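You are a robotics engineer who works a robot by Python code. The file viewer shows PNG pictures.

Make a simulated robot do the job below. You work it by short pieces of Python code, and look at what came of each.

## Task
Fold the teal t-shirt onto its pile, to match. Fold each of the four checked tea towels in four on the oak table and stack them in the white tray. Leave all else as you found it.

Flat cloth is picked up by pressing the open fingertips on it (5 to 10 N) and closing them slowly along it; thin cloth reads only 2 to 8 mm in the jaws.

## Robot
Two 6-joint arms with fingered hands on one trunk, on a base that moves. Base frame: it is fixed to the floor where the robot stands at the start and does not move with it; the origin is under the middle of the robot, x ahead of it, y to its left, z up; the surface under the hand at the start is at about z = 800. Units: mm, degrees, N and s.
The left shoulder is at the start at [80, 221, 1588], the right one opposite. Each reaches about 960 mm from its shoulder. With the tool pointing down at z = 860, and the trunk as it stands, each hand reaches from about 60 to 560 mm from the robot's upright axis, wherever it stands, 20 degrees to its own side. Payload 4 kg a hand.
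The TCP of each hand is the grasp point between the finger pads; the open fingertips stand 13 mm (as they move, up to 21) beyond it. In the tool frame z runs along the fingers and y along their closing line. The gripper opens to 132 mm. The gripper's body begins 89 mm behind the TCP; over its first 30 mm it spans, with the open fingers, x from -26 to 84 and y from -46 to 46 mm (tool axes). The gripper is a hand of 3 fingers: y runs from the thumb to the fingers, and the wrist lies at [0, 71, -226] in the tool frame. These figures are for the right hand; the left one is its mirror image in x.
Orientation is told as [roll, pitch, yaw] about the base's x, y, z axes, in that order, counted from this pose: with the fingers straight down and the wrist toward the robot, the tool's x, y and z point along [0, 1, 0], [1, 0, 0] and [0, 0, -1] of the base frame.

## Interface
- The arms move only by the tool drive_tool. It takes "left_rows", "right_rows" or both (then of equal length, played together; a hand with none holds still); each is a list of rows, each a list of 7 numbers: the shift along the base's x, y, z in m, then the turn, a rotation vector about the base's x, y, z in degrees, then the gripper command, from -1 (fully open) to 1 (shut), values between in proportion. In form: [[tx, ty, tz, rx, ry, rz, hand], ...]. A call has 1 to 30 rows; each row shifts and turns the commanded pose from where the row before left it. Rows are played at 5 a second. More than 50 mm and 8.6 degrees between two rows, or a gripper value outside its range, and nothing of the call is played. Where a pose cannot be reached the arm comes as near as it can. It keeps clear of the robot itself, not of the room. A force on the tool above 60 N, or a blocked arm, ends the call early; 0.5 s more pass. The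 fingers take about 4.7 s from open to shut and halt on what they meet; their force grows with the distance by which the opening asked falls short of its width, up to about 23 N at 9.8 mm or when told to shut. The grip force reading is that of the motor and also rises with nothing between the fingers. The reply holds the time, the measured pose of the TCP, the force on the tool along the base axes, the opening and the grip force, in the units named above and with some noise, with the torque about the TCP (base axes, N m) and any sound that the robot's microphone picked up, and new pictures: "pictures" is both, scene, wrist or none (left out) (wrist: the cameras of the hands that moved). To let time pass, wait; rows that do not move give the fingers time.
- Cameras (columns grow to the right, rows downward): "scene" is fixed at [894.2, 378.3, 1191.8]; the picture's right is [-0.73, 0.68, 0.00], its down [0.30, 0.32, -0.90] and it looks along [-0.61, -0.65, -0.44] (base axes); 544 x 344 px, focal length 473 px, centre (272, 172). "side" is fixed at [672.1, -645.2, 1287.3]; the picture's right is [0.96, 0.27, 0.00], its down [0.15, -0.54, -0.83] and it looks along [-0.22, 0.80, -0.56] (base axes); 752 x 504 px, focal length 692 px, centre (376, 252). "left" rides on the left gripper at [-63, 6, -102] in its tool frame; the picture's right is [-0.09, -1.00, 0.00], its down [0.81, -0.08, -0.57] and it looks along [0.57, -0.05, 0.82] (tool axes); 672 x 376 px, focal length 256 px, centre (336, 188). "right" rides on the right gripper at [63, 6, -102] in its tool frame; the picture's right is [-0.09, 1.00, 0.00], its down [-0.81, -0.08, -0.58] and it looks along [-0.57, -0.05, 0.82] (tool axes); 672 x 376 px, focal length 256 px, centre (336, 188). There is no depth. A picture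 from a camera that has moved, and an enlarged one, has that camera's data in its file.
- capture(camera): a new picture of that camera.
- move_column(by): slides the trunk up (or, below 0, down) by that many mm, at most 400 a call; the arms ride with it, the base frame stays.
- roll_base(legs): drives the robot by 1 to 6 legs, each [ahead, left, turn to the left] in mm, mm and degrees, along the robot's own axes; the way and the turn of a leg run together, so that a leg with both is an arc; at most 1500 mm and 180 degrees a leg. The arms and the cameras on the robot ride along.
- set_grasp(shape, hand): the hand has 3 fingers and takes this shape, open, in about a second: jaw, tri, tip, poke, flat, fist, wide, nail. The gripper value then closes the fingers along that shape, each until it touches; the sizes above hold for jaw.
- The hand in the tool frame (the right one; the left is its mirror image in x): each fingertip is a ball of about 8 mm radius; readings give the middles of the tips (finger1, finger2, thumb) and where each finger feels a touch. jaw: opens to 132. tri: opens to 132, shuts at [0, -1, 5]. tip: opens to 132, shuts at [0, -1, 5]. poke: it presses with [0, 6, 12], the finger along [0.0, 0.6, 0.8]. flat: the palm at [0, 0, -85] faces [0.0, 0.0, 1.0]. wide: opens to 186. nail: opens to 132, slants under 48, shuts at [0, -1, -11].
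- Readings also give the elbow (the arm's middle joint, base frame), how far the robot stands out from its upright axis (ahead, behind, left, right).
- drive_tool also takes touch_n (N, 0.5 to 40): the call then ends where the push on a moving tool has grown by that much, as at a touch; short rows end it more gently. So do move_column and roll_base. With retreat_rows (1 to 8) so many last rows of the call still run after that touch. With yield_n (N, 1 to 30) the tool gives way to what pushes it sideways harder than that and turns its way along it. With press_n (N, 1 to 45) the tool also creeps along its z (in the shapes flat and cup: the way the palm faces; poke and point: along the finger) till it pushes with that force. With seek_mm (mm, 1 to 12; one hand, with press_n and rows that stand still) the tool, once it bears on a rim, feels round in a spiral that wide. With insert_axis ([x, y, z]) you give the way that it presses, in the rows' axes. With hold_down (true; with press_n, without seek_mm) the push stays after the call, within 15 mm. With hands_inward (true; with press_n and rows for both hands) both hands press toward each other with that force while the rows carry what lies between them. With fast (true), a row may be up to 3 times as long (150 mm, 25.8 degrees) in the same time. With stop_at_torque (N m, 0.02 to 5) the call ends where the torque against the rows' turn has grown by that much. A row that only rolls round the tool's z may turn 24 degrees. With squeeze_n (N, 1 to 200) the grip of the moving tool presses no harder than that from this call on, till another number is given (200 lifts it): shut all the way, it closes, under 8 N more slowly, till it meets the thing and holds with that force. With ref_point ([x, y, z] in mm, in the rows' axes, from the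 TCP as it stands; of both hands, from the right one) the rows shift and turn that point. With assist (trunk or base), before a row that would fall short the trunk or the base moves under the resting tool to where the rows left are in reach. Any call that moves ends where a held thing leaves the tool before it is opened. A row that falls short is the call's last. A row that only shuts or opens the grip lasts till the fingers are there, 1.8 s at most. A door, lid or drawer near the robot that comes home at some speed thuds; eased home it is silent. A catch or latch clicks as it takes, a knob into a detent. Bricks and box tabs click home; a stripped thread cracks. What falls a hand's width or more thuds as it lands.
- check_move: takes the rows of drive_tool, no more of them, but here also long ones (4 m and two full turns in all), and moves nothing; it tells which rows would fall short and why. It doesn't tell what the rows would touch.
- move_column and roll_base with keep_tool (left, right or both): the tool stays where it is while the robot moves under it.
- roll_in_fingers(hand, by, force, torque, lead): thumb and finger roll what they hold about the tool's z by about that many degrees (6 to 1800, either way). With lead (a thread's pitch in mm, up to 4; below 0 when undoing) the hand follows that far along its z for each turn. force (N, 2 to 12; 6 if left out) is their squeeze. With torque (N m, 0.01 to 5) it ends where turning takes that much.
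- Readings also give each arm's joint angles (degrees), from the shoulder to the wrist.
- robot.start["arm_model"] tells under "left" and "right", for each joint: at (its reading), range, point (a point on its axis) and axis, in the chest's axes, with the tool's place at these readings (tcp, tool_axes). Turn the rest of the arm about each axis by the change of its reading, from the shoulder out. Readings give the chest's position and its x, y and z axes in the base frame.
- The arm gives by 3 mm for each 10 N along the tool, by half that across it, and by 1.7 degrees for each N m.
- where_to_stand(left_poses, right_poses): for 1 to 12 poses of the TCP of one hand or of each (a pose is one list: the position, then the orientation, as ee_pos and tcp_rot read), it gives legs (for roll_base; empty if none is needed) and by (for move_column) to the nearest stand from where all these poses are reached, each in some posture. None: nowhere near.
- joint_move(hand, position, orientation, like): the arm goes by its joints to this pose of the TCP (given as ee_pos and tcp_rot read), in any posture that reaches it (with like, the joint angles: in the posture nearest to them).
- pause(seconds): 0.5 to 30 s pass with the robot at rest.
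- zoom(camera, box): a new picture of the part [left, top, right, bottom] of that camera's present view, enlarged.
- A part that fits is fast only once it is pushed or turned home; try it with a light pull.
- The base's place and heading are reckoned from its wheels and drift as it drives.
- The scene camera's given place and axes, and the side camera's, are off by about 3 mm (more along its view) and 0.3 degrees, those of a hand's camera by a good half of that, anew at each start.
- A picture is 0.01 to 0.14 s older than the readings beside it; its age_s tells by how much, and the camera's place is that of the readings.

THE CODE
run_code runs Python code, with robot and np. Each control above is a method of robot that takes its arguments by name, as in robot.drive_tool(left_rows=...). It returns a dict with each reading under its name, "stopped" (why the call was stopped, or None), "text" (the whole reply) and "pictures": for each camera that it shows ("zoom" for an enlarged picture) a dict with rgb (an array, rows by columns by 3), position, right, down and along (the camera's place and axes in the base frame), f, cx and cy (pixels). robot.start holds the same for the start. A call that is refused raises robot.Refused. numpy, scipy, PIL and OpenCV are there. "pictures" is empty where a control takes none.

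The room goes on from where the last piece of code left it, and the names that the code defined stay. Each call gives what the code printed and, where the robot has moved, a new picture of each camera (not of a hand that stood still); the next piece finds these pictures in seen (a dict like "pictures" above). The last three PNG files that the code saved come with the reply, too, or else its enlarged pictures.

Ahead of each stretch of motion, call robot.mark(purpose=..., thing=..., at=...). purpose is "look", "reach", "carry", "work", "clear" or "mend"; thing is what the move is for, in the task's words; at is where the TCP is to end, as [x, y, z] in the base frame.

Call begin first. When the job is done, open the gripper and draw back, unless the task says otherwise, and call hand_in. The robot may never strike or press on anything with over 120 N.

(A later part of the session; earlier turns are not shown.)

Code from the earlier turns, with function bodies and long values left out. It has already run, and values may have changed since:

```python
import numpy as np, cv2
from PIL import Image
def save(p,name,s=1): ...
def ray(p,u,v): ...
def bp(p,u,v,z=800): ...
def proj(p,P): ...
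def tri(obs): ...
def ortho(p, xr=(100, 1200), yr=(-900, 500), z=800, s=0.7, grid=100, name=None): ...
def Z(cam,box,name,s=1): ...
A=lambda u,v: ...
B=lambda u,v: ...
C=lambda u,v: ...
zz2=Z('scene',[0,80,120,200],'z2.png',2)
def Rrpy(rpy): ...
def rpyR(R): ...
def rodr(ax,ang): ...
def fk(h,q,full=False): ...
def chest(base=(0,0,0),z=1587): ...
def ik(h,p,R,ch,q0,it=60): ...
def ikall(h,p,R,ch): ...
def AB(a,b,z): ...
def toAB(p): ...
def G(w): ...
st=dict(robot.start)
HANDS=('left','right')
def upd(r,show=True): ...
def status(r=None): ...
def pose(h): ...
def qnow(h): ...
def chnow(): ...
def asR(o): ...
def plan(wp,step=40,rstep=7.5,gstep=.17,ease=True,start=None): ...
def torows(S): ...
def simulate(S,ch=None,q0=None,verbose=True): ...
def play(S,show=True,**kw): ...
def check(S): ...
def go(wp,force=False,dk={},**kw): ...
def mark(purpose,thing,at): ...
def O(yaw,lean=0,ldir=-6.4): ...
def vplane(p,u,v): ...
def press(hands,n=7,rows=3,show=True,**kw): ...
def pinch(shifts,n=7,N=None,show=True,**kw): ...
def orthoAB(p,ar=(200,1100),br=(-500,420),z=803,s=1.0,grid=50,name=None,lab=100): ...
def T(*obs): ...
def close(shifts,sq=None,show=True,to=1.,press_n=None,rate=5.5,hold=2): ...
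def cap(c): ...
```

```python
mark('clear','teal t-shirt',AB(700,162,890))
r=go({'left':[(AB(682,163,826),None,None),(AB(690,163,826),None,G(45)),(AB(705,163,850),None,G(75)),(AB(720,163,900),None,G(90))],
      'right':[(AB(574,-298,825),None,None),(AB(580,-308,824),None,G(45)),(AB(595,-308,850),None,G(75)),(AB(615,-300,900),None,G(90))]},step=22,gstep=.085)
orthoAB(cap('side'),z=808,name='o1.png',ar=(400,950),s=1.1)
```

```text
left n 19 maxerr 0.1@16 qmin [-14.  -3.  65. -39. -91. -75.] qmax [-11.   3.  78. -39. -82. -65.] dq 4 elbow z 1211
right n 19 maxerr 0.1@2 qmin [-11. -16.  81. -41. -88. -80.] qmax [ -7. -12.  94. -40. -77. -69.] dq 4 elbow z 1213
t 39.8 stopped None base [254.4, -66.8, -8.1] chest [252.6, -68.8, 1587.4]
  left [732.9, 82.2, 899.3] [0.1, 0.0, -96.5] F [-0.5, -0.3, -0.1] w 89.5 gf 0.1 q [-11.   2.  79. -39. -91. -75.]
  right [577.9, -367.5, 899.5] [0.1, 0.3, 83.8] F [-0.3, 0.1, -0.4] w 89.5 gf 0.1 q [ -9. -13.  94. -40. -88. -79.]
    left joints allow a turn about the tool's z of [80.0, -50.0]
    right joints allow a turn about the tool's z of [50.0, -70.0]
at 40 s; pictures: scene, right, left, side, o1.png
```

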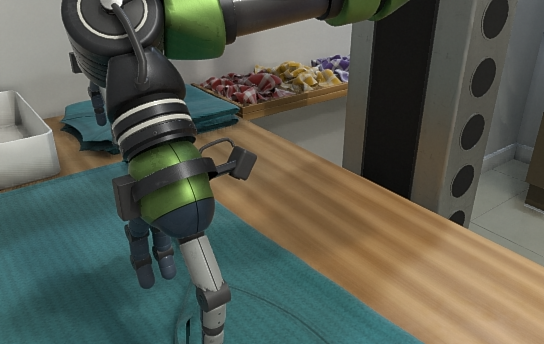

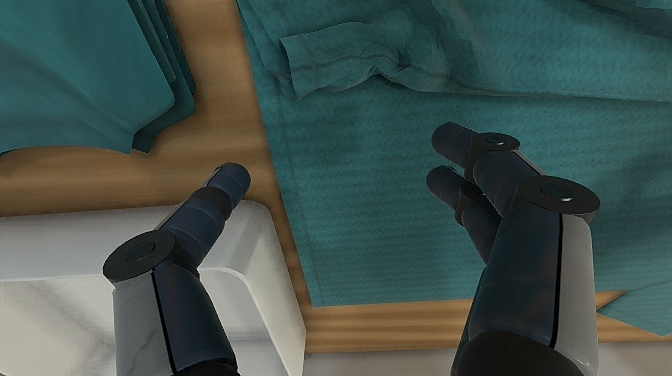

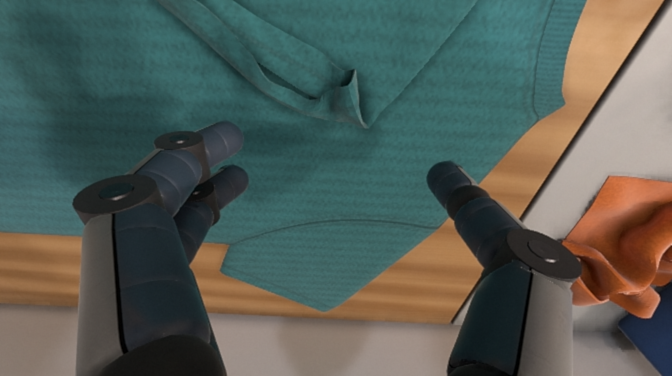

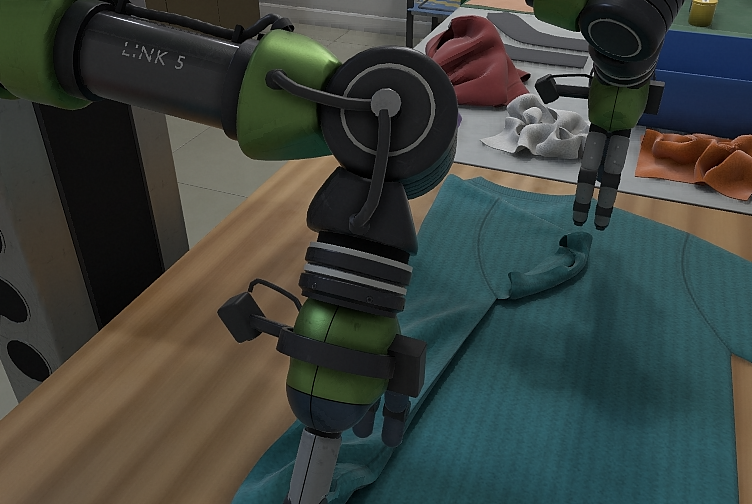

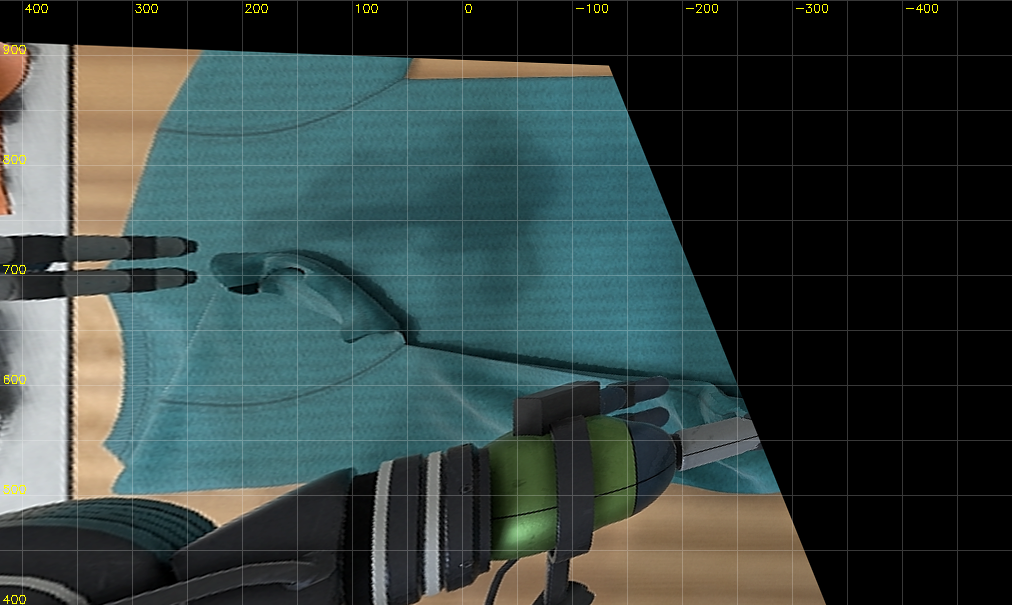

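```python
L=seen['left'];R=seen['right']
for n,uv in dict(tip=(324,312),cufflow=(220,271),pit=(228,243),sh=(441,228),wall1=(200,309),wall2=(450,323)).items(): print(n,toAB(bp(L,*uv,803)))
print('hemcorner',toAB(bp(R,311,306,803)),'side',toAB(bp(R,470,299,803)),'tray bottom',toAB(bp(R,268,213,802)),toAB(bp(R,305,330,802)))
for z in (875,885,895): print('rim',z,toAB(bp(R,243,274,z)),toAB(bp(R,280,374,z)),toAB(bp(R,50,275,z)))
print('tri rim',T((R,240,272),(zz2,293/2,287/2)))
B_=(254.4,-66.8,-8.1)
for cz in (1450,1400,1350,1300):
    ch=chest(B_,cz)
    print(cz,[ [q.round().tolist() for q in ikall('left',AB(a_,160,z_),O(y),ch)][:1] for y in (-150,-173) for a_,z_ in ((957,814),(780,930),(620,825))])
    print('   R',[ [q.round().tolist() for q in ikall('right',AB(a_,-300,z_),O(83.6),ch)][:1] for a_,z_ in ((863,814),(863,900),(700,825))])
```

```text
tip [1014.4  174.   803. ]
cufflow [933.1  40.8 803. ]
pit [881.8  58.  803. ]
sh [837.4 287.2 803. ]
wall1 [1022.9   -1.8  803. ]
wall2 [1027.4  364.8  803. ]
hemcorner [ 887.9 -361.3  803. ] side [ 888.4 -144.1  803. ] tray bottom [ 715.8 -380.6  802. ] [ 955.7 -380.7  802. ]
rim 875 [ 716.2 -384.4  875. ] [ 912.7 -397.3  875. ] [ 704.6 -538.9  875. ]
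rim 885 [ 703.2 -377.3  885. ] [ 884.2 -389.3  885. ] [ 692.5 -519.7  885. ]
rim 895 [ 690.2 -370.3  895. ] [ 855.7 -381.2  895. ] [ 680.4 -500.5  895. ]
tri rim (array([ 693.7, -374.9,  891. ]), [(-0.3, 0.6), (0.5, 0.5)])
1450 [[[-5.0, 32.0, 45.0, -34.0, -51.0, -121.0]], [[-8.0, 1.0, 108.0, -28.0, -81.0, -137.0]], [[-15.0, -24.0, 113.0, -34.0, -67.0, -120.0]], [[-2.0, 29.0, 51.0, -17.0, -42.0, -154.0]], [[-4.0, -1.0, 111.0, -13.0, -72.0, -161.0]], [[-9.0, -27.0, 115.0, -19.0, -53.0, -150.0]]]
   R [[[-5.0, 26.0, 55.0, -40.0, -85.0, -82.0]], [[-5.0, 24.0, 73.0, -40.0, -97.0, -92.0]], [[-7.0, -2.0, 94.0, -40.0, -95.0, -88.0]]]
1400 [[[-5.0, 29.0, 58.0, -30.0, -60.0, -128.0]], [[-8.0, 4.0, 114.0, -28.0, -88.0, -141.0]], [[-15.0, -24.0, 122.0, -32.0, -73.0, -125.0]], [[-2.0, 26.0, 63.0, -14.0, -52.0, -158.0]], [[-4.0, 1.0, 117.0, -12.0, -80.0, -163.0]], [[-9.0, -27.0, 124.0, -17.0, -60.0, -153.0]]]
   R [[[-5.0, 24.0, 67.0, -40.0, -93.0, -88.0]], [[-5.0, 24.0, 80.0, -41.0, -103.0, -97.0]], [[-7.0, -2.0, 103.0, -41.0, -101.0, -93.0]]]
1350 [[[-5.0, 28.0, 68.0, -28.0, -68.0, -133.0]], [[-8.0, 7.0, 119.0, -28.0, -95.0, -145.0]], [[-15.0, -23.0, 130.0, -31.0, -81.0, -129.0]], [[-2.0, 26.0, 72.0, -13.0, -60.0, -160.0]], [[-4.0, 5.0, 122.0, -12.0, -89.0, -165.0]], [[-9.0, -26.0, 132.0, -16.0, -69.0, -155.0]]]
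   R [[[-5.0, 24.0, 75.0, -41.0, -99.0, -93.0]], [[-5.0, 26.0, 86.0, -43.0, -109.0, -102.0]], [[-7.0, -1.0, 110.0, -42.0, -108.0, -99.0]]]
1300 [[[-5.0, 29.0, 75.0, -27.0, -75.0, -137.0]], [[-8.0, 11.0, 123.0, -28.0, -103.0, -149.0]], [[-15.0, -21.0, 137.0, -31.0, -89.0, -134.0]], [[-2.0, 27.0, 79.0, -12.0, -68.0, -162.0]], [[-4.0, 10.0, 126.0, -12.0, -97.0, -167.0]], [[-9.0, -24.0, 139.0, -15.0, -78.0, -158.0]]]
   R [[[-5.0, 25.0, 82.0, -42.0, -105.0, -99.0]], [[-5.0, 29.0, 91.0, -45.0, -114.0, -108.0]], [[-7.0, 1.0, 116.0, -44.0, -114.0, -105.0]]]
at 40 s; pictures: none, as the robot has not moved
```

```python
mark('reach','teal t-shirt',AB(963,140,816))
r=upd(robot.move_column(by=-170,keep_tool='both'))
r=go({'left':[(AB(870,148,885),O(-120),G(75)),(AB(960,138,845),O(-131.4),G(72))],
      'right':[(AB(770,-296,885),None,G(75)),(AB(866,-293,845),O(83.6),G(64))]})
```

```text
t 42.8 stopped None base [254.4, -66.8, -8.1] chest [252.3, -68.7, 1418.7]
  left [733.2, 82.2, 900.3] [0.1, 0.0, -96.5] F [0.0, -0.4, 0.5] w 89.6 gf 0.1 q [ -11.    2.  108.  -43. -113.  -94.]
  right [577.8, -367.3, 901.3] [0.0, 0.3, 83.8] F [-0.7, 0.3, -0.1] w 89.5 gf 0.1 q [  -9.  -13.  123.  -43. -110.  -98.]
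left n 8 maxerr 0.1@7 qmin [ -11.    2.   50.  -43. -113. -108.] qmax [ -8.  36. 108. -38. -70. -94.] dq 12 elbow z 1046
right n 8 maxerr 0.0@7 qmin [  -8.  -13.   66.  -43. -109.  -99.] qmax [ -6.  26. 123. -40. -94. -88.] dq 11 elbow z 1042
t 45.0 stopped None base [254.4, -66.8, -8.1] chest [254.6, -69.0, 1418.7]
  left [969.2, 29.8, 845.2] [-0.2, -0.2, -131.3] F [-0.5, -0.2, 0.1] w 72.2 gf 0.1 q [  -8.   34.   52.  -38.  -72. -108.]
  right [827.4, -387.9, 843.8] [0.1, 0.3, 83.8] F [-0.3, 0.2, -0.3] w 64.3 gf 0.1 q [ -6.  25.  68. -40. -95. -88.]
    left joints allow a turn about the tool's z of [50.0, -40.0]
    right joints allow a turn about the tool's z of [40.0, -80.0]
at 45 s; pictures: scene, right, left, side
```

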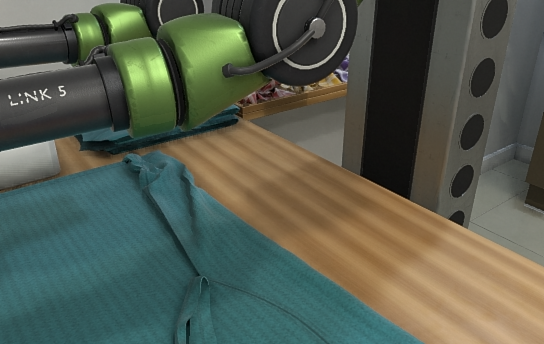

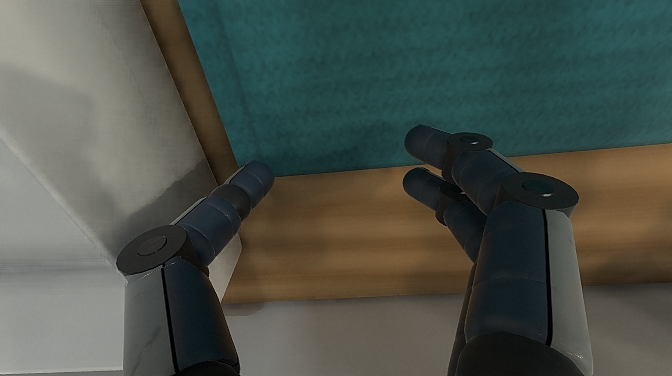

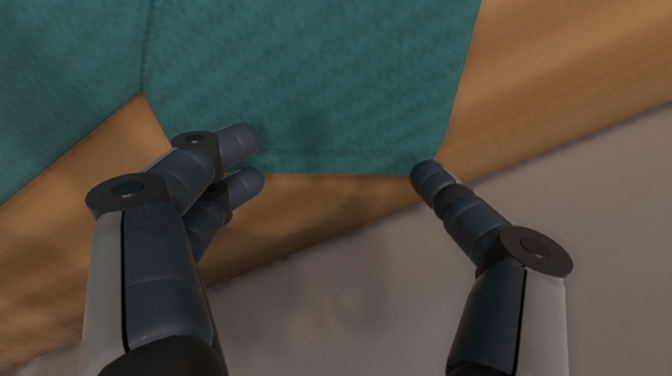

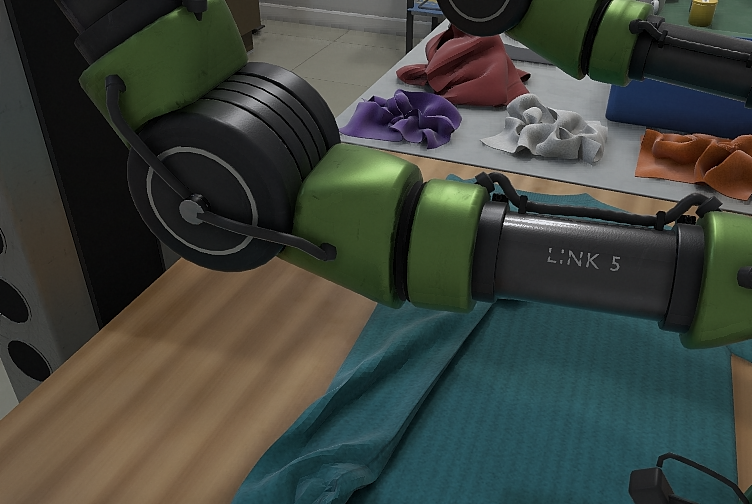

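```python
def tipsat(h,p=None,R=None,w=None):
    p0,R0_=pose(h); p=p0 if p is None else np.array(p,float); R=R0_ if R is None else asR(R); w=st[h+'_gripper_width'] if w is None else w
    y=w/2+8.5
    return [p+R@np.array(t) for t in ([12,y,5],[-12,y,5],[0,-y-.5,4])]
def handview(h,name,span=130,s=3,z=803,p=None,R=None,w=None,pic=None,c=None):
    P=pose(h)[0] if p is None else np.array(p,float); c=toAB(P) if c is None else c; ar=(c[0]-span,c[0]+span); br=(c[1]-span,c[1]+span)
    im=orthoAB(pic or cap(h),ar=ar,br=br,z=z,s=s,lab=50)
    for t in tipsat(h,P,R,w):
        t=toAB(t); cv2.circle(im,(int((br[1]-t[1])*s),int((ar[1]-t[0])*s)),int(8*s),(255,60,60),1)
    if name: Image.fromarray(im).save(name)
    return im
Image.fromarray(np.hstack([handview('left',None,s=2.4),handview('right',None,s=2.4)])).save('o1.png')
```

```text
at 45 s; pictures: o1.png
```

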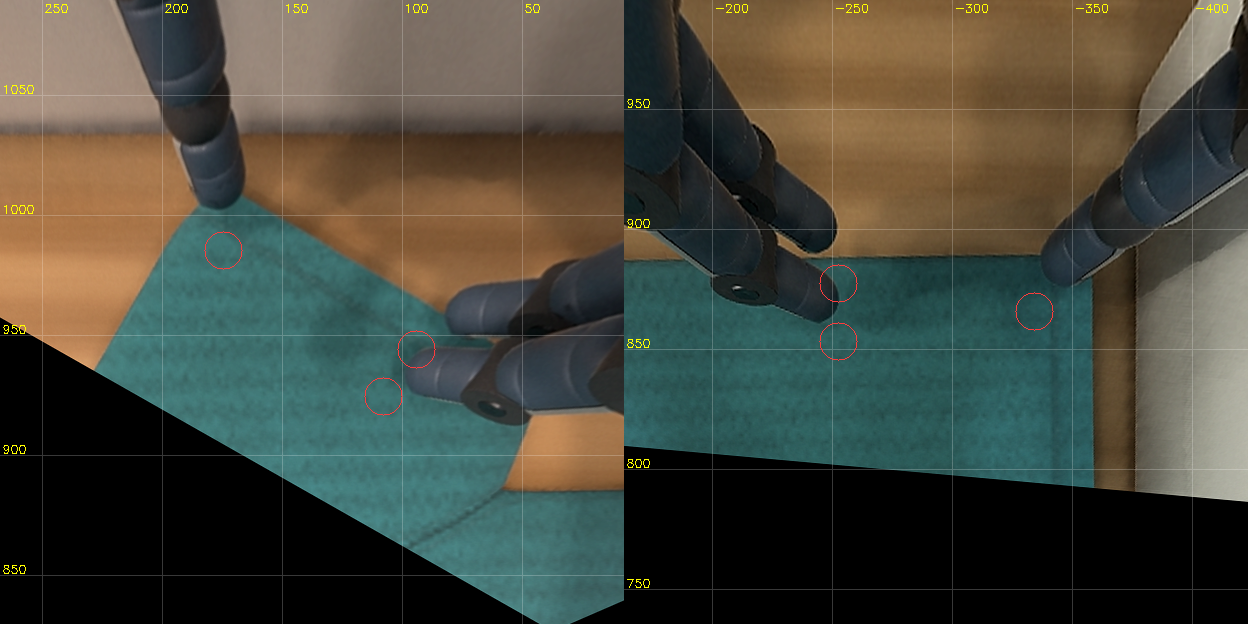

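```python
go({'left':[(AB(959,138,818),None,None)],'right':[(AB(863,-296,818),None,None)]},step=20,dk=dict(show=False))
press(HANDS,7,rows=3)
mark('work','teal t-shirt',AB(932,129,814))
r=close({'left':AB(-27,-10,0),'right':AB(-2,28,0)},sq=12,press_n=7)
a=Z('left',[220,90,450,219],'z1.png',1.2); b=Z('right',[220,90,450,219],'z2.png',1.2)
```

```text
left n 3 maxerr 0.2@3 qmin [  -8.   35.   43.  -39.  -71. -107.] qmax [  -8.   37.   51.  -38.  -66. -103.] dq 4 elbow z 1134
right n 3 maxerr 0.1@3 qmin [ -6.  25.  62. -40. -94. -88.] qmax [ -6.  25.  67. -40. -91. -85.] dq 2 elbow z 1096
t 47.1 stopped None base [254.4, -66.8, -8.1] chest [252.7, -68.6, 1418.9]
  left [969.1, 29.9, 815.4] [-0.1, -0.3, -131.4] F [-1.4, 0.1, 7.5] w 71.8 gf 0.0 q [  -8.   36.   43.  -39.  -66. -103.]
  right [825.1, -389.9, 816.1] [-0.1, 0.0, 83.8] F [-0.8, 0.0, 7.3] w 64.1 gf 0.1 q [ -6.  25.  63. -40. -91. -85.]
    left_mean force [-0.39, -0.28, 3.98]
    right_mean force [-0.04, 0.13, 4.02]
    left joints allow a turn about the tool's z of [50.0, -20.0]
    right joints allow a turn about the tool's z of [260.0, -80.0]
t 51.0 stopped None base [254.4, -66.8, -8.1] chest [252.6, -69.0, 1418.7]
  left [941.8, 22.1, 813.5] [0.1, -0.1, -131.3] F [1.3, -0.8, 8.2] w 12.1 gf 12.1 q [ -10.   30.   53.  -39.  -70. -104.]
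  right [827.2, -363.1, 814.1] [-0.2, 0.1, 83.2] F [-0.5, -1.1, 8.1] w 13.1 gf 12.5 q [ -9.  25.  62. -40. -92. -82.]
    left_mean force [1.51, -0.68, 7.67]
    right_mean force [-0.24, -1.25, 7.44]
    left joints allow a turn about the tool's z of [50.0, -40.0]
    right joints allow a turn about the tool's z of [260.0, -80.0]
  tips left [[-11.8, 10.3, 3.1], [12.0, 8.9, 3.6], [0.4, -9.0, 1.2]]
  tips right [[12.2, 9.8, 3.1], [-11.3, 9.7, 3.2], [-0.7, -9.7, 1.0]]
at 51 s; pictures: scene, right, left, side, z1.png, z2.png
```

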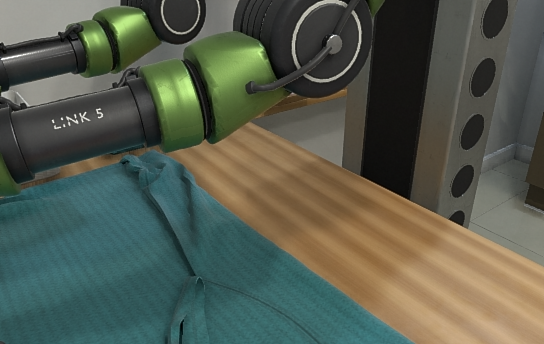

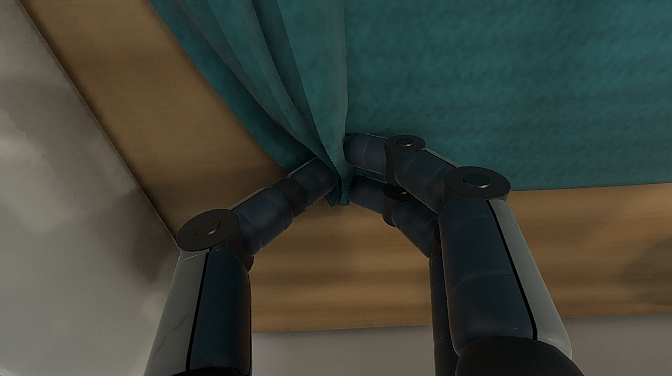

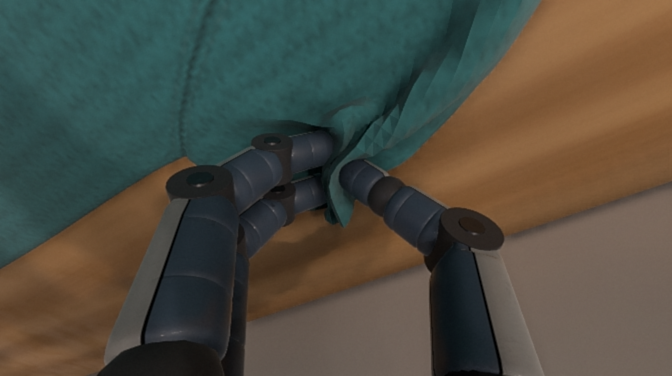

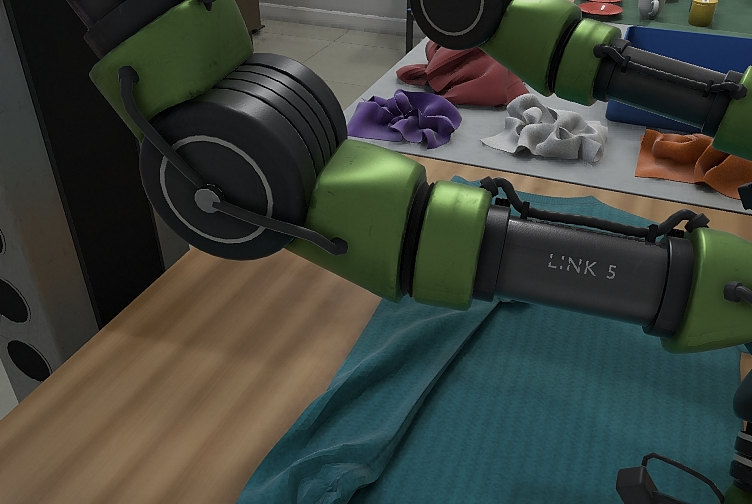

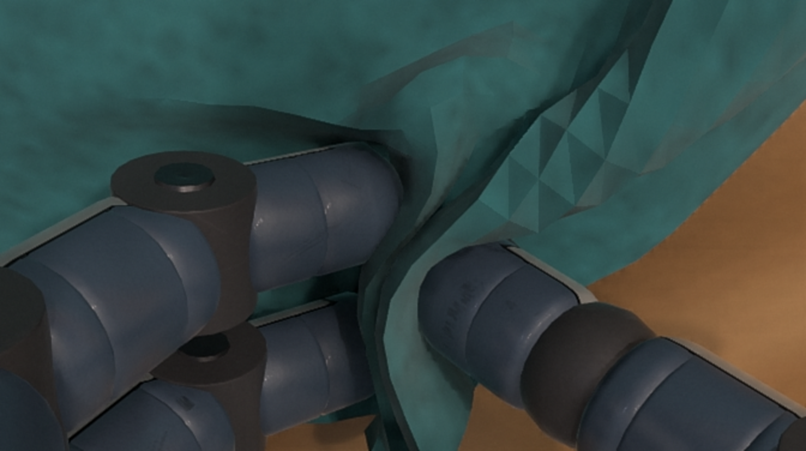

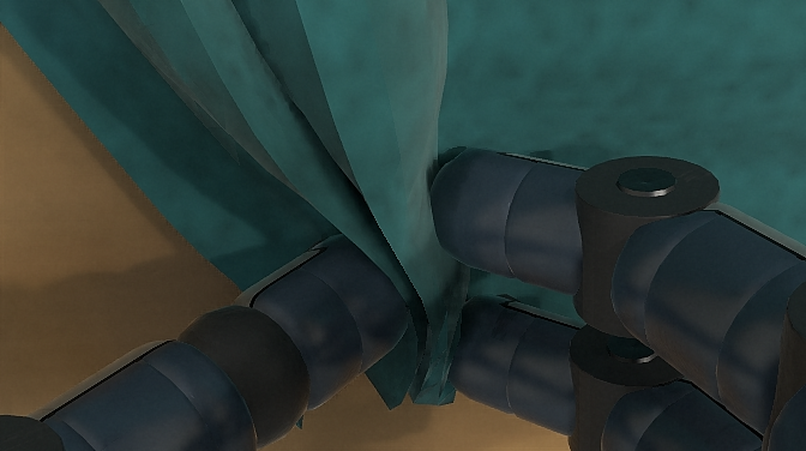

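```python
mark('work','teal t-shirt',AB(645,127,830))
r=go({'left':[(AB(895,127,862),None,None),(AB(840,127,910),O(-125),None),(AB(775,127,925),O(-118),None),(AB(715,127,895),O(-112),None),(AB(680,127,856),O(-108),None)],
      'right':[(AB(845,-268,836),None,None),(AB(818,-268,860),None,None),(AB(786,-268,868),None,None),(AB(760,-268,856),None,None),(AB(745,-268,840),None,None)]},step=24)
orthoAB(cap('side'),z=808,name='o1.png',ar=(400,950),s=1.1)
Image.fromarray(np.hstack([handview('left',None,span=220,s=1.4,z=808),handview('right',None,span=220,s=1.4,z=808)])).save('o2.png')
```

```text
left n 15 maxerr 0.2@15 qmin [ -19.   -5.   52.  -42. -106. -113.] qmax [ -9.  31. 109. -37. -70. -92.] dq 8 elbow z 1042
right n 15 maxerr 0.2@8 qmin [ -11.    6.   60.  -41. -104.  -91.] qmax [ -9.  26.  93. -40. -92. -82.] dq 4 elbow z 1050
t 54.9 stopped None base [254.4, -66.8, -8.1] chest [252.8, -68.6, 1418.7]
  left [688.4, 51.6, 852.1] [-0.1, 0.1, -107.9] F [0.0, -0.3, 0.7] w 10.1 gf 11.9 q [ -19.   -6.  108.  -41. -105.  -91.]
  right [709.8, -348.2, 836.3] [0.0, 0.0, 83.4] F [0.0, 0.4, 0.0] w 9.2 gf 11.8 q [ -11.    6.   93.  -40. -103.  -88.]
    left joints allow a turn about the tool's z of [80.0, -10.0]
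    right joints allow a turn about the tool's z of [20.0, -80.0]
at 55 s; pictures: scene, right, left, side, o1.png, o2.png
```

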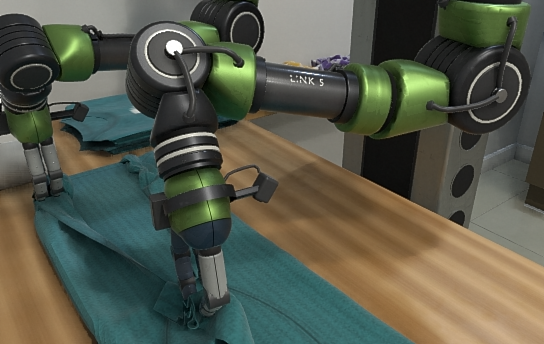

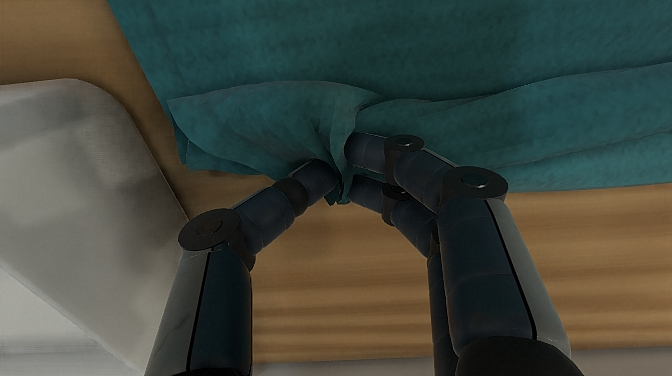

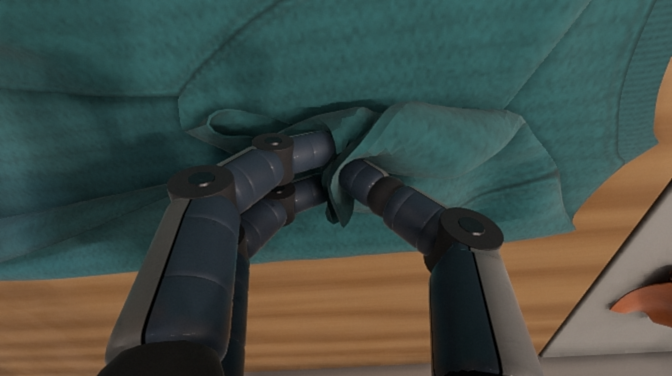

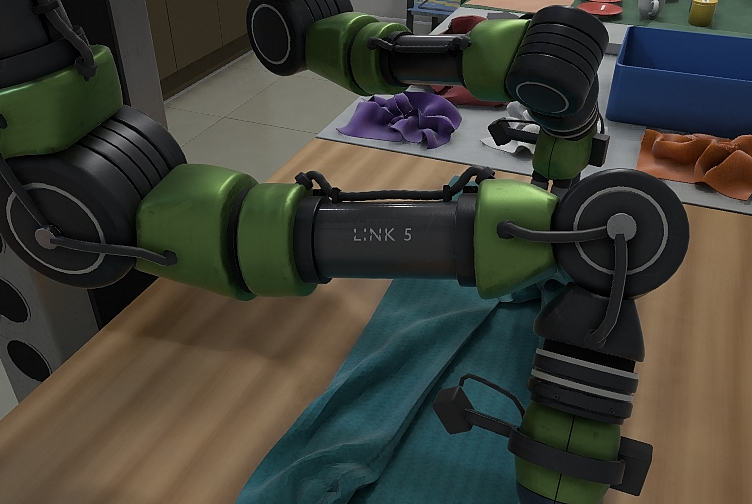

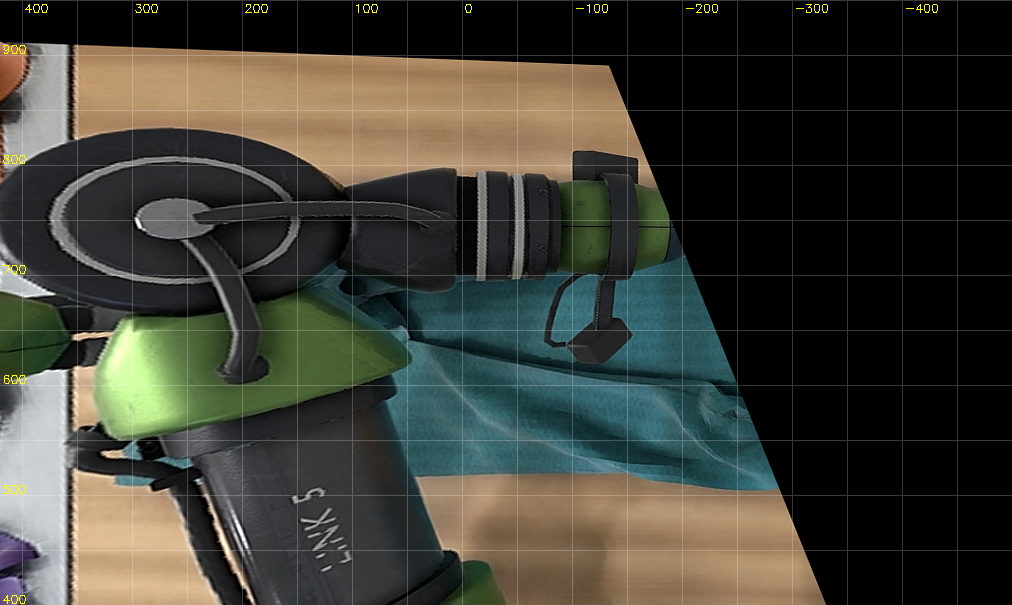

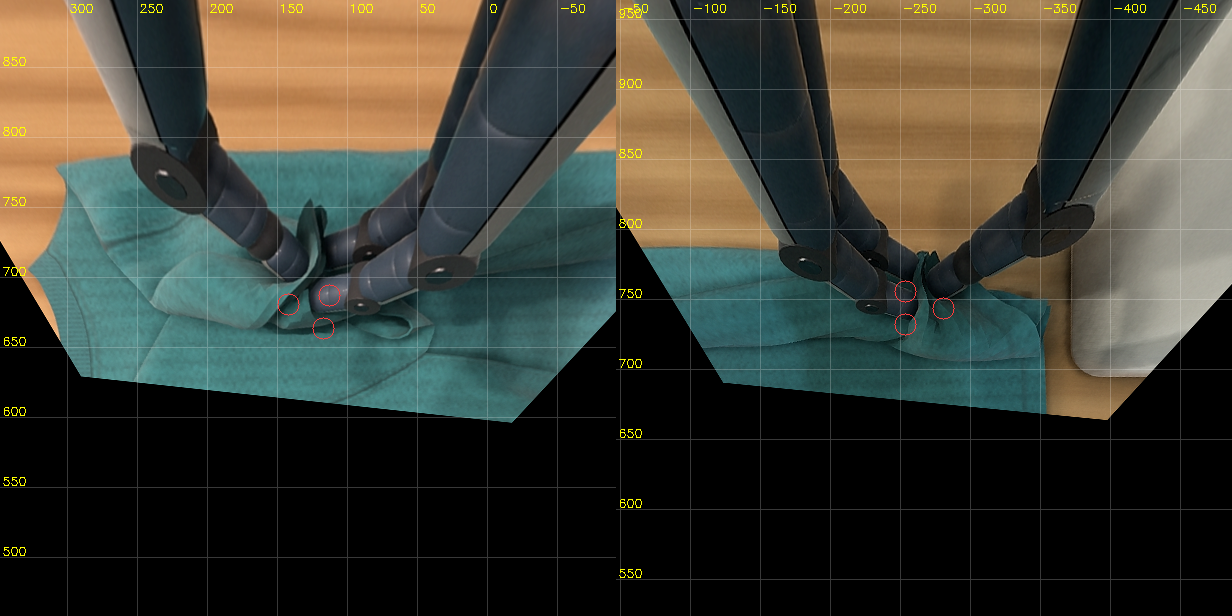

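```python
r=go({'left':[(AB(668,127,848),O(-104,15),None),(AB(654,127,836),O(-100,30),None)],
      'right':[(AB(735,-274,838),O(83.6,15),None),(AB(718,-280,832),O(83.6,30),None)]},step=14,rstep=6)
Image.fromarray(np.hstack([handview('left',None,span=220,s=1.4,z=808),handview('right',None,span=220,s=1.4,z=808)])).save('o2.png')
```

```text
left n 7 maxerr 0.0@0 qmin [ -30.  -23.  108.  -50. -105.  -91.] qmax [-19.  -5. 115. -41. -90. -51.] dq 8 elbow z 1042
right n 7 maxerr 0.0@0 qmin [ -13.  -15.   92.  -46. -102.  -88.] qmax [-11.   6. 108. -40. -77. -64.] dq 5 elbow z 1042
t 57.9 stopped None base [254.4, -66.8, -8.1] chest [251.4, -68.3, 1418.7]
  left [663.5, 53.4, 836.7] [29.8, 1.7, -99.9] F [0.0, -0.8, 1.3] w 9.9 gf 11.9 q [-30. -24. 115. -50. -90. -51.]
  right [682.5, -358.9, 831.5] [-29.8, -0.1, 83.6] F [-0.3, 2.6, 0.9] w 9.2 gf 12.2 q [-13. -15. 108. -46. -77. -64.]
    left joints allow a turn about the tool's z of [90.0, -240.0]
    right joints allow a turn about the tool's z of [260.0, -70.0]
at 58 s; pictures: scene, right, left, side, o2.png
```

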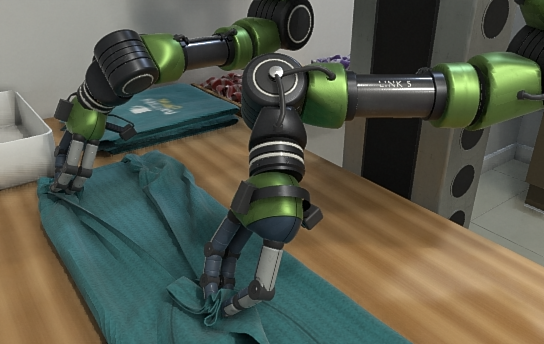

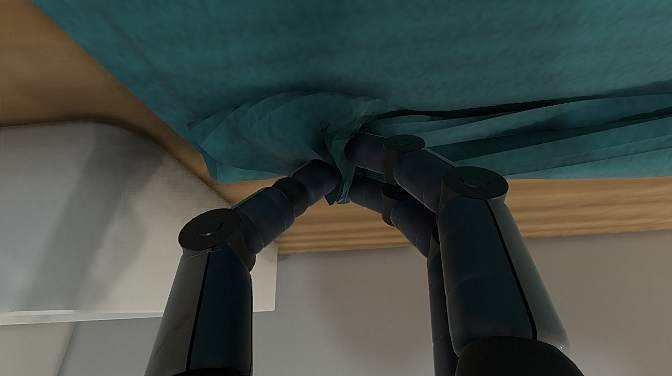

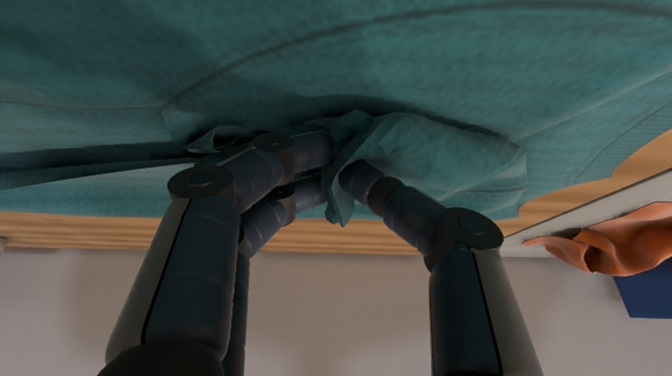

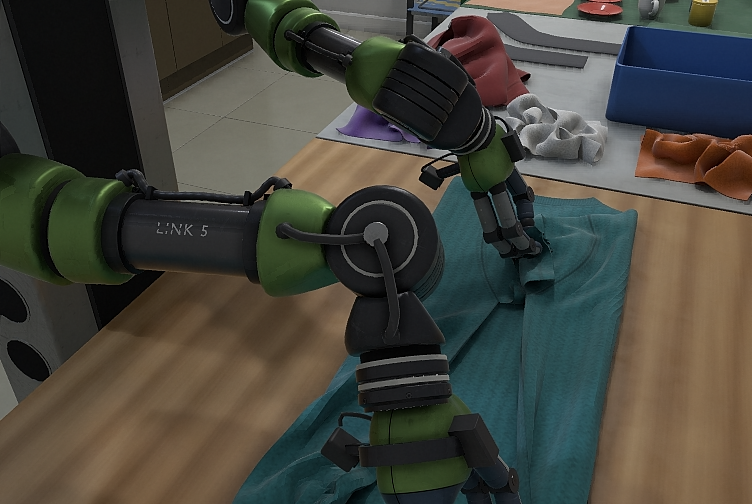

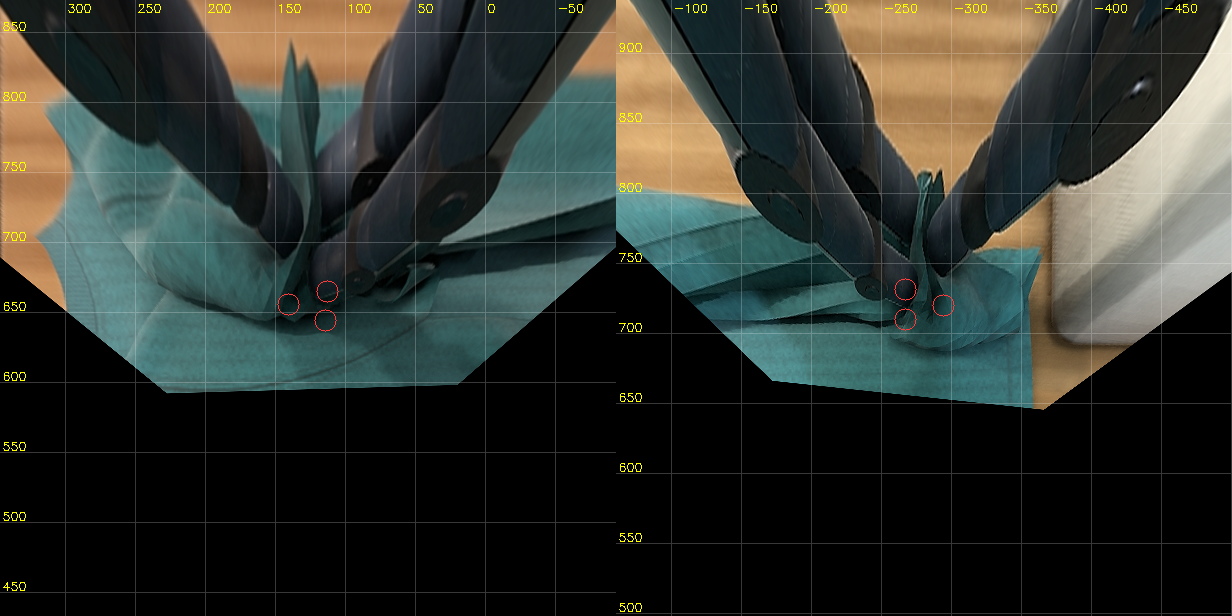

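```python
def segd(p1,q1,p2,q2):
    d1=q1-p1;d2=q2-p2;r=p1-p2;a=d1@d1;e=d2@d2;f=d2@r
    if a<1e-6 and e<1e-6: return np.linalg.norm(r)
    if a<1e-6: s=0;t=np.clip(f/e,0,1)
    else:
        c=d1@r
        if e<1e-6: t=0;s=np.clip(-c/a,0,1)
        else:
            b=d1@d2;den=a*e-b*b
            s=np.clip((b*f-c*e)/den,0,1) if den>1e-6 else 0
            t=(b*s+f)/e
            if t<0: t=0;s=np.clip(-c/a,0,1)
            elif t>1: t=1;s=np.clip((b-c)/a,0,1)
    return np.linalg.norm(p1+d1*s-p2-d2*t)
def caps(h,q,ch):
    p,R,pts,axs=fk(h,q,True); W=lambda x: ch[0]+ch[1]@x
    sh,el,wr=W(pts[1]),W(pts[2]),W(pts[4]); P=W(p); R=ch[1]@R; sx=1 if h=='right' else -1
    palm=P+R@[0,0,-125]; ea=ch[1]@axs[2]; wa=ch[1]@axs[4]
    return [(sh,el,55),(el-ea*20,el+ea*20,62),(el,wr,46),(wr-wa*20,wr+wa*20,56),(wr,palm,46),(P+R@[0,-35,-45],P+R@[0,35,-45],30),(palm,P+R@[sx*68,6,-104],22)]
def armgap(ql,qr,ch):
    return min(segd(a[0],a[1],b[0],b[1])-a[2]-b[2] for a in caps('left',ql,ch) for b in caps('right',qr,ch))
def ik1(h,p,R,ch):
    sg=1 if h=='right' else -1
    for q0 in ([0,10,80,-35,-80,-80],[0,10,80,-20,-60,-150],[0,10,80,30,-80,60],[0,10,80,20,-60,150],[0,10,80,0,-100,0]):
        q,e=ik(h,p,R,ch,q0,40)
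        if e<1 and abs(q[3])<100 and q[4]<-15: return q
    return None
print(armgap(qnow('left'),qnow('right'),chnow()))
import itertools,time
t0=time.time(); res=[]
for far in ('left','right'):
  near='right' if far=='left' else 'left'
  for base in [(254,-67,-8),(240,-40,-25),(240,-150,5),(240,-220,5),(220,-220,20),(240,-150,20)]:
    for cz in (1500,1420,1350):
        ch=chest(base,cz); out=[]
        for b_ in (270,-300):
            sol={}
            for h,a_ in ((far,750),(near,532)):
                sol[h]=[(y,q) for y in (-180,-135,-90,-45,0,45,90,135) for q in [ik1(h,AB(a_,b_,818),O(y-6.4),ch)] if q is not None]
            c=[(round(armgap(ql,qr,ch)),yl,yr) for yl,ql in sol['left'] for yr,qr in sol['right']]
            out.append(sorted(c)[::-1][:2])
        print(far,base,cz,out)
print(time.time()-t0)
```

```text
141.1602196289754
left (254, -67, -8) 1500 [[(-13, 45, -90), (-16, 45, -135)], [(82, 135, -135), (82, 135, -180)]]
left (254, -67, -8) 1420 [[(-46, -135, 135), (-52, -180, 135)], [(123, 90, -180), (115, 90, -135)]]
left (254, -67, -8) 1350 [[(-30, -135, 135), (-36, -180, 135)], [(123, 90, -180), (115, 90, -135)]]
left (240, -40, -25) 1500 [[(-43, 90, -90), (-49, -45, -90)], [(123, 90, -180), (122, 90, 135)]]
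left (240, -40, -25) 1420 [[(-51, -180, 135), (-53, -135, 135)], [(123, 90, -180), (115, 90, -135)]]
left (240, -40, -25) 1350 [[(-34, -180, 90), (-35, -90, 0)], [(123, 90, -180), (115, 90, -135)]]
left (240, -150, 5) 1500 [[(54, 0, -135), (50, 45, -90)], [(88, 135, -135), (88, 135, -180)]]
left (240, -150, 5) 1420 [[(-57, -135, -180), (-62, -45, -90)], [(122, 90, -180), (115, 90, -135)]]
left (240, -150, 5) 1350 [[(4, -135, 135), (-8, -180, 135)], [(115, 90, -135), (114, 90, -180)]]
left (240, -220, 5) 1500 [[], [(118, 90, -180), (115, 90, -135)]]
left (240, -220, 5) 1420 [[(-65, 90, -90), (-73, -90, -90)], [(115, 90, -135), (111, 45, -135)]]
left (240, -220, 5) 1350 [[(-36, -135, -135), (-43, -90, -45)], [(111, 45, -135), (103, 90, -135)]]
left (220, -220, 20) 1500 [[], []]
left (220, -220, 20) 1420 [[(20, 90, -135), (19, 90, -90)], [(115, 90, -135), (102, 90, -180)]]
left (220, -220, 20) 1350 [[(-1, 0, -180), (-2, 45, -180)], [(111, 45, -135), (106, 90, -135)]]
left (240, -150, 20) 1500 [[(-3, -90, -135), (-8, -90, -90)], []]
left (240, -150, 20) 1420 [[(47, 0, -180), (34, 0, -135)], [(71, 135, -180), (50, 135, -90)]]
left (240, -150, 20) 1350 [[(-46, -135, 135), (-50, -180, 135)], [(98, 90, -180), (65, 135, -180)]]
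right (254, -67, -8) 1500 [[], [(-6, 90, -45), (-9, 90, -90)]]
right (254, -67, -8) 1420 [[(83, 135, -135), (83, -180, -135)], [(-33, 90, -90), (-36, 90, -135)]]
right (254, -67, -8) 1350 [[(123, -180, -90), (115, 135, -90)], [(-48, 90, -90), (-48, -180, 135)]]
right (240, -40, -25) 1500 [[], [(57, -180, 45), (52, 135, 45)]]
right (240, -40, -25) 1420 [[], [(-22, 90, -90), (-31, 90, -135)]]
right (240, -40, -25) 1350 [[], [(-32, 90, -90), (-35, 45, -90)]]
right (240, -150, 5) 1500 [[], [(9, 90, -90), (-1, 90, -45)]]
right (240, -150, 5) 1420 [[], [(-1, 90, -90), (-7, 90, -135)]]
right (240, -150, 5) 1350 [[(123, -180, -90), (115, 135, -90)], [(-26, 90, -135), (-27, 90, -90)]]
right (240, -220, 5) 1500 [[], [(47, 90, -90), (37, 90, -45)]]
right (240, -220, 5) 1420 [[], [(34, 90, -90), (25, 90, -135)]]
right (240, -220, 5) 1350 [[], [(8, 90, -90), (8, 45, -90)]]
right (220, -220, 20) 1500 [[], [(23, 90, -90), (13, 90, -135)]]
right (220, -220, 20) 1420 [[], [(16, 90, -90), (10, 90, -135)]]
right (220, -220, 20) 1350 [[(124, -135, -90), (123, -180, -90)], [(-10, 90, -135), (-11, 90, -90)]]
right (240, -150, 20) 1500 [[], [(-21, 90, -90), (-27, 90, -45)]]
right (240, -150, 20) 1420 [[(123, -180, -90), (120, -135, -90)], [(-36, 90, -90), (-38, 90, -135)]]
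right (240, -150, 20) 1350 [[(123, -180, -90), (115, 135, -90)], [(-48, 90, -135), (-48, -135, 135)]]
43.97044229507446
at 58 s; pictures: none, as the robot has not moved
```

```python
def sweep(far,base,cz,yl,yr,ll=(0,0),lr=(0,0),path=((270,818),(0,1000),(-300,835)),A_=(750,532)):
    ch=chest(base,cz if np.isscalar(cz) else cz[0]); near='right' if far=='left' else 'left'; a_={far:A_[0],near:A_[1]}; q={}; gaps=[]
    for i,(b_,z_) in enumerate(path):
        s=i/(len(path)-1)
        if not np.isscalar(cz): ch=chest(base,cz[0]+(cz[1]-cz[0])*s)
        for h,y,l in (('left',yl,ll),('right',yr,lr)):
            y=y if np.isscalar(y) else y[0]+(y[1]-y[0])*s
            R=O(y-6.4,l[0]+(l[1]-l[0])*s,83.6); p=AB(a_[h],b_,z_)
            if h in q:
                qq,e=ik(h,p,R,ch,q[h],30)
                if e>1: return None
            else:
                qq=ik1(h,p,R,ch)
                if qq is None: return None
            q[h]=qq
        gaps.append(round(armgap(q['left'],q['right'],ch)))
    return gaps
t0=time.time(); out=[]
for far in ('left','right'):
  for base in [(254,-67,-8),(240,-150,-10),(240,-150,5),(240,-220,-10),(240,-220,5),(230,-220,15),(235,-280,5)]:
    for cz in (1500,1450,1400,(1380,1500),(1520,1420)):
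        for yl,yr in ((90,-90),((45,90),-135),(45,-135)):
            g=sweep(far,base,cz,yl,yr)
            if g: out.append((min(g),far,base,cz,yl,yr,g))
for o in sorted(out,key=lambda x:-x[0])[:25]: print(o)
print(time.time()-t0)
```

```text
(0, 'left', (240, -150, 5), 1500, 90, -90, [0, 10, 83])
(-12, 'left', (254, -67, -8), (1520, 1420), 90, -90, [-12, 37, 84])
(-28, 'left', (230, -220, 15), 1450, 90, -90, [11, -28, 84])
(-46, 'left', (240, -150, 5), 1450, 90, -90, [-46, -1, 84])
(-57, 'left', (254, -67, -8), 1450, 90, -90, [-57, 35, 84])
(-66, 'left', (230, -220, 15), (1380, 1500), 90, -90, [-66, -30, 83])
(-67, 'left', (240, -150, -10), 1450, 90, -90, [-67, -9, 83])
(-83, 'left', (240, -150, 5), 1400, 90, -90, [-83, -1, 84])
(-86, 'left', (240, -150, 5), (1380, 1500), 90, -90, [-86, -2, 83])
(-89, 'left', (240, -220, 5), (1380, 1500), 90, -90, [-89, -35, 84])
13.097476243972778
at 58 s; pictures: none, as the robot has not moved
```

```python
out=[]
for cz in (1419,1470,1510):
    for yl in (-90,(-90,-90),90,(-135,-90),(-180,-135),(-45,-45),(45,45)):
        for yr in (90,-90,(135,135),(180,180),(-135,-135),(45,45)):
          for ll,lr in (((0,0),(0,40)),((0,-20),(0,40)),((0,0),(0,55))):
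            g=sweep('left',B_,cz,yl,yr,ll,lr,path=((-300,816),(-170,960),(-20,1030),(120,960),(225,860)),A_=(735,545))
            if g: out.append((min(g),cz,yl,yr,ll,lr,g))
for o in sorted(out,key=lambda x:-x[0])[:40]: print(o)
```

```text
(56, 1470, 90, -90, (0, -20), (0, 40), [56, 61, 72, 58, 83])
(56, 1470, 90, -90, (0, 0), (0, 55), [56, 60, 68, 57, 82])
(51, 1470, 90, -90, (0, 0), (0, 40), [56, 59, 63, 51, 73])
(33, 1419, 90, -90, (0, -20), (0, 40), [56, 61, 64, 33, 50])
(29, 1419, 90, -90, (0, 0), (0, 55), [56, 60, 52, 29, 74])
(25, 1470, 90, (135, 135), (0, 0), (0, 55), [96, 92, 80, 54, 25])
(22, 1419, 90, -90, (0, 0), (0, 40), [56, 59, 46, 22, 46])
(15, 1470, (-180, -135), (135, 135), (0, 0), (0, 55), [29, 16, 18, 15, 19])
(5, 1419, 90, (135, 135), (0, 0), (0, 55), [82, 95, 64, 29, 5])
(5, 1419, (-180, -135), (135, 135), (0, 0), (0, 55), [15, 20, 14, 8, 5])
(1, 1470, (-180, -135), -90, (0, 0), (0, 40), [1, 21, 10, 9, 45])
(1, 1470, (-180, -135), -90, (0, -20), (0, 40), [1, 32, 34, 36, 64])
(1, 1470, (-180, -135), -90, (0, 0), (0, 55), [1, 28, 25, 33, 65])
(0, 1419, (-180, -135), -90, (0, -20), (0, 40), [0, 32, 19, 22, 43])
(0, 1419, (-180, -135), -90, (0, 0), (0, 55), [0, 30, 5, 16, 54])
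(-8, 1419, (-180, -135), -90, (0, 0), (0, 40), [0, 24, 0, -8, 24])
(-13, 1470, (-180, -135), (135, 135), (0, -20), (0, 40), [29, 17, 25, 7, -13])
(-19, 1470, 90, (135, 135), (0, -20), (0, 40), [96, 91, 88, 34, -19])
(-23, 1470, 90, (135, 135), (0, 0), (0, 40), [96, 81, 74, 30, -23])
(-40, 1470, (-180, -135), (135, 135), (0, 0), (0, 40), [29, 8, 0, -18, -40])
at 58 s; pictures: none, as the robot has not moved
```

```python
mark('clear','teal t-shirt',AB(620,100,900))
r=go({'left':[(AB(650,130,836),None,G(45)),(AB(635,128,848),None,G(70)),(AB(625,110,885),O(-90,30),G(75))],
      'right':[(AB(714,-290,832),None,G(45)),(AB(698,-290,846),None,G(70)),(AB(670,-285,885),O(75,30),G(75))]},step=22,gstep=.085)
r=upd(robot.move_column(by=55))
orthoAB(cap('side'),z=808,name='o1.png',ar=(400,950),s=1.1)
orthoAB(cap('scene'),z=808,name='o2.png',ar=(400,950),s=1.1)
```

```text
left n 16 maxerr 0.1@13 qmin [ -36.  -26.  115.  -50. -105.  -52.] qmax [-30. -23. 124. -47. -89. -46.] dq 6 elbow z 1059
right n 16 maxerr 0.0@13 qmin [-13. -21. 108. -46. -88. -66.] qmax [-11. -15. 122. -43. -76. -63.] dq 5 elbow z 1047
t 62.0 stopped None base [254.4, -66.8, -8.1] chest [251.2, -68.4, 1418.6]
  left [632.9, 39.7, 884.6] [30.0, -3.1, -90.6] F [0.5, -0.1, 0.9] w 75.2 gf 0.1 q [ -37.  -24.  124.  -47. -106.  -45.]
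  right [633.4, -358.1, 884.6] [-29.6, -4.2, 76.2] F [0.2, 1.1, -0.2] w 75.4 gf 0.2 q [-13. -22. 123. -43. -88. -63.]
    left joints allow a turn about the tool's z of [110.0, -30.0]
    right joints allow a turn about the tool's z of [60.0, -80.0]
t 63.4 stopped None base [254.4, -66.8, -8.1] chest [251.2, -68.4, 1472.0]
  left [633.3, 39.6, 939.5] [30.0, -3.1, -90.7] F [-0.4, 0.0, 0.5] w 75.2 gf 0.1 q [ -37.  -24.  125.  -47. -106.  -45.]
  right [633.3, -358.2, 939.3] [-29.6, -4.2, 76.3] F [-0.4, 1.3, -0.1] w 75.4 gf 0.0 q [-13. -22. 123. -43. -89. -63.]
at 63 s; pictures: scene, right, left, side, o1.png, o2.png
```

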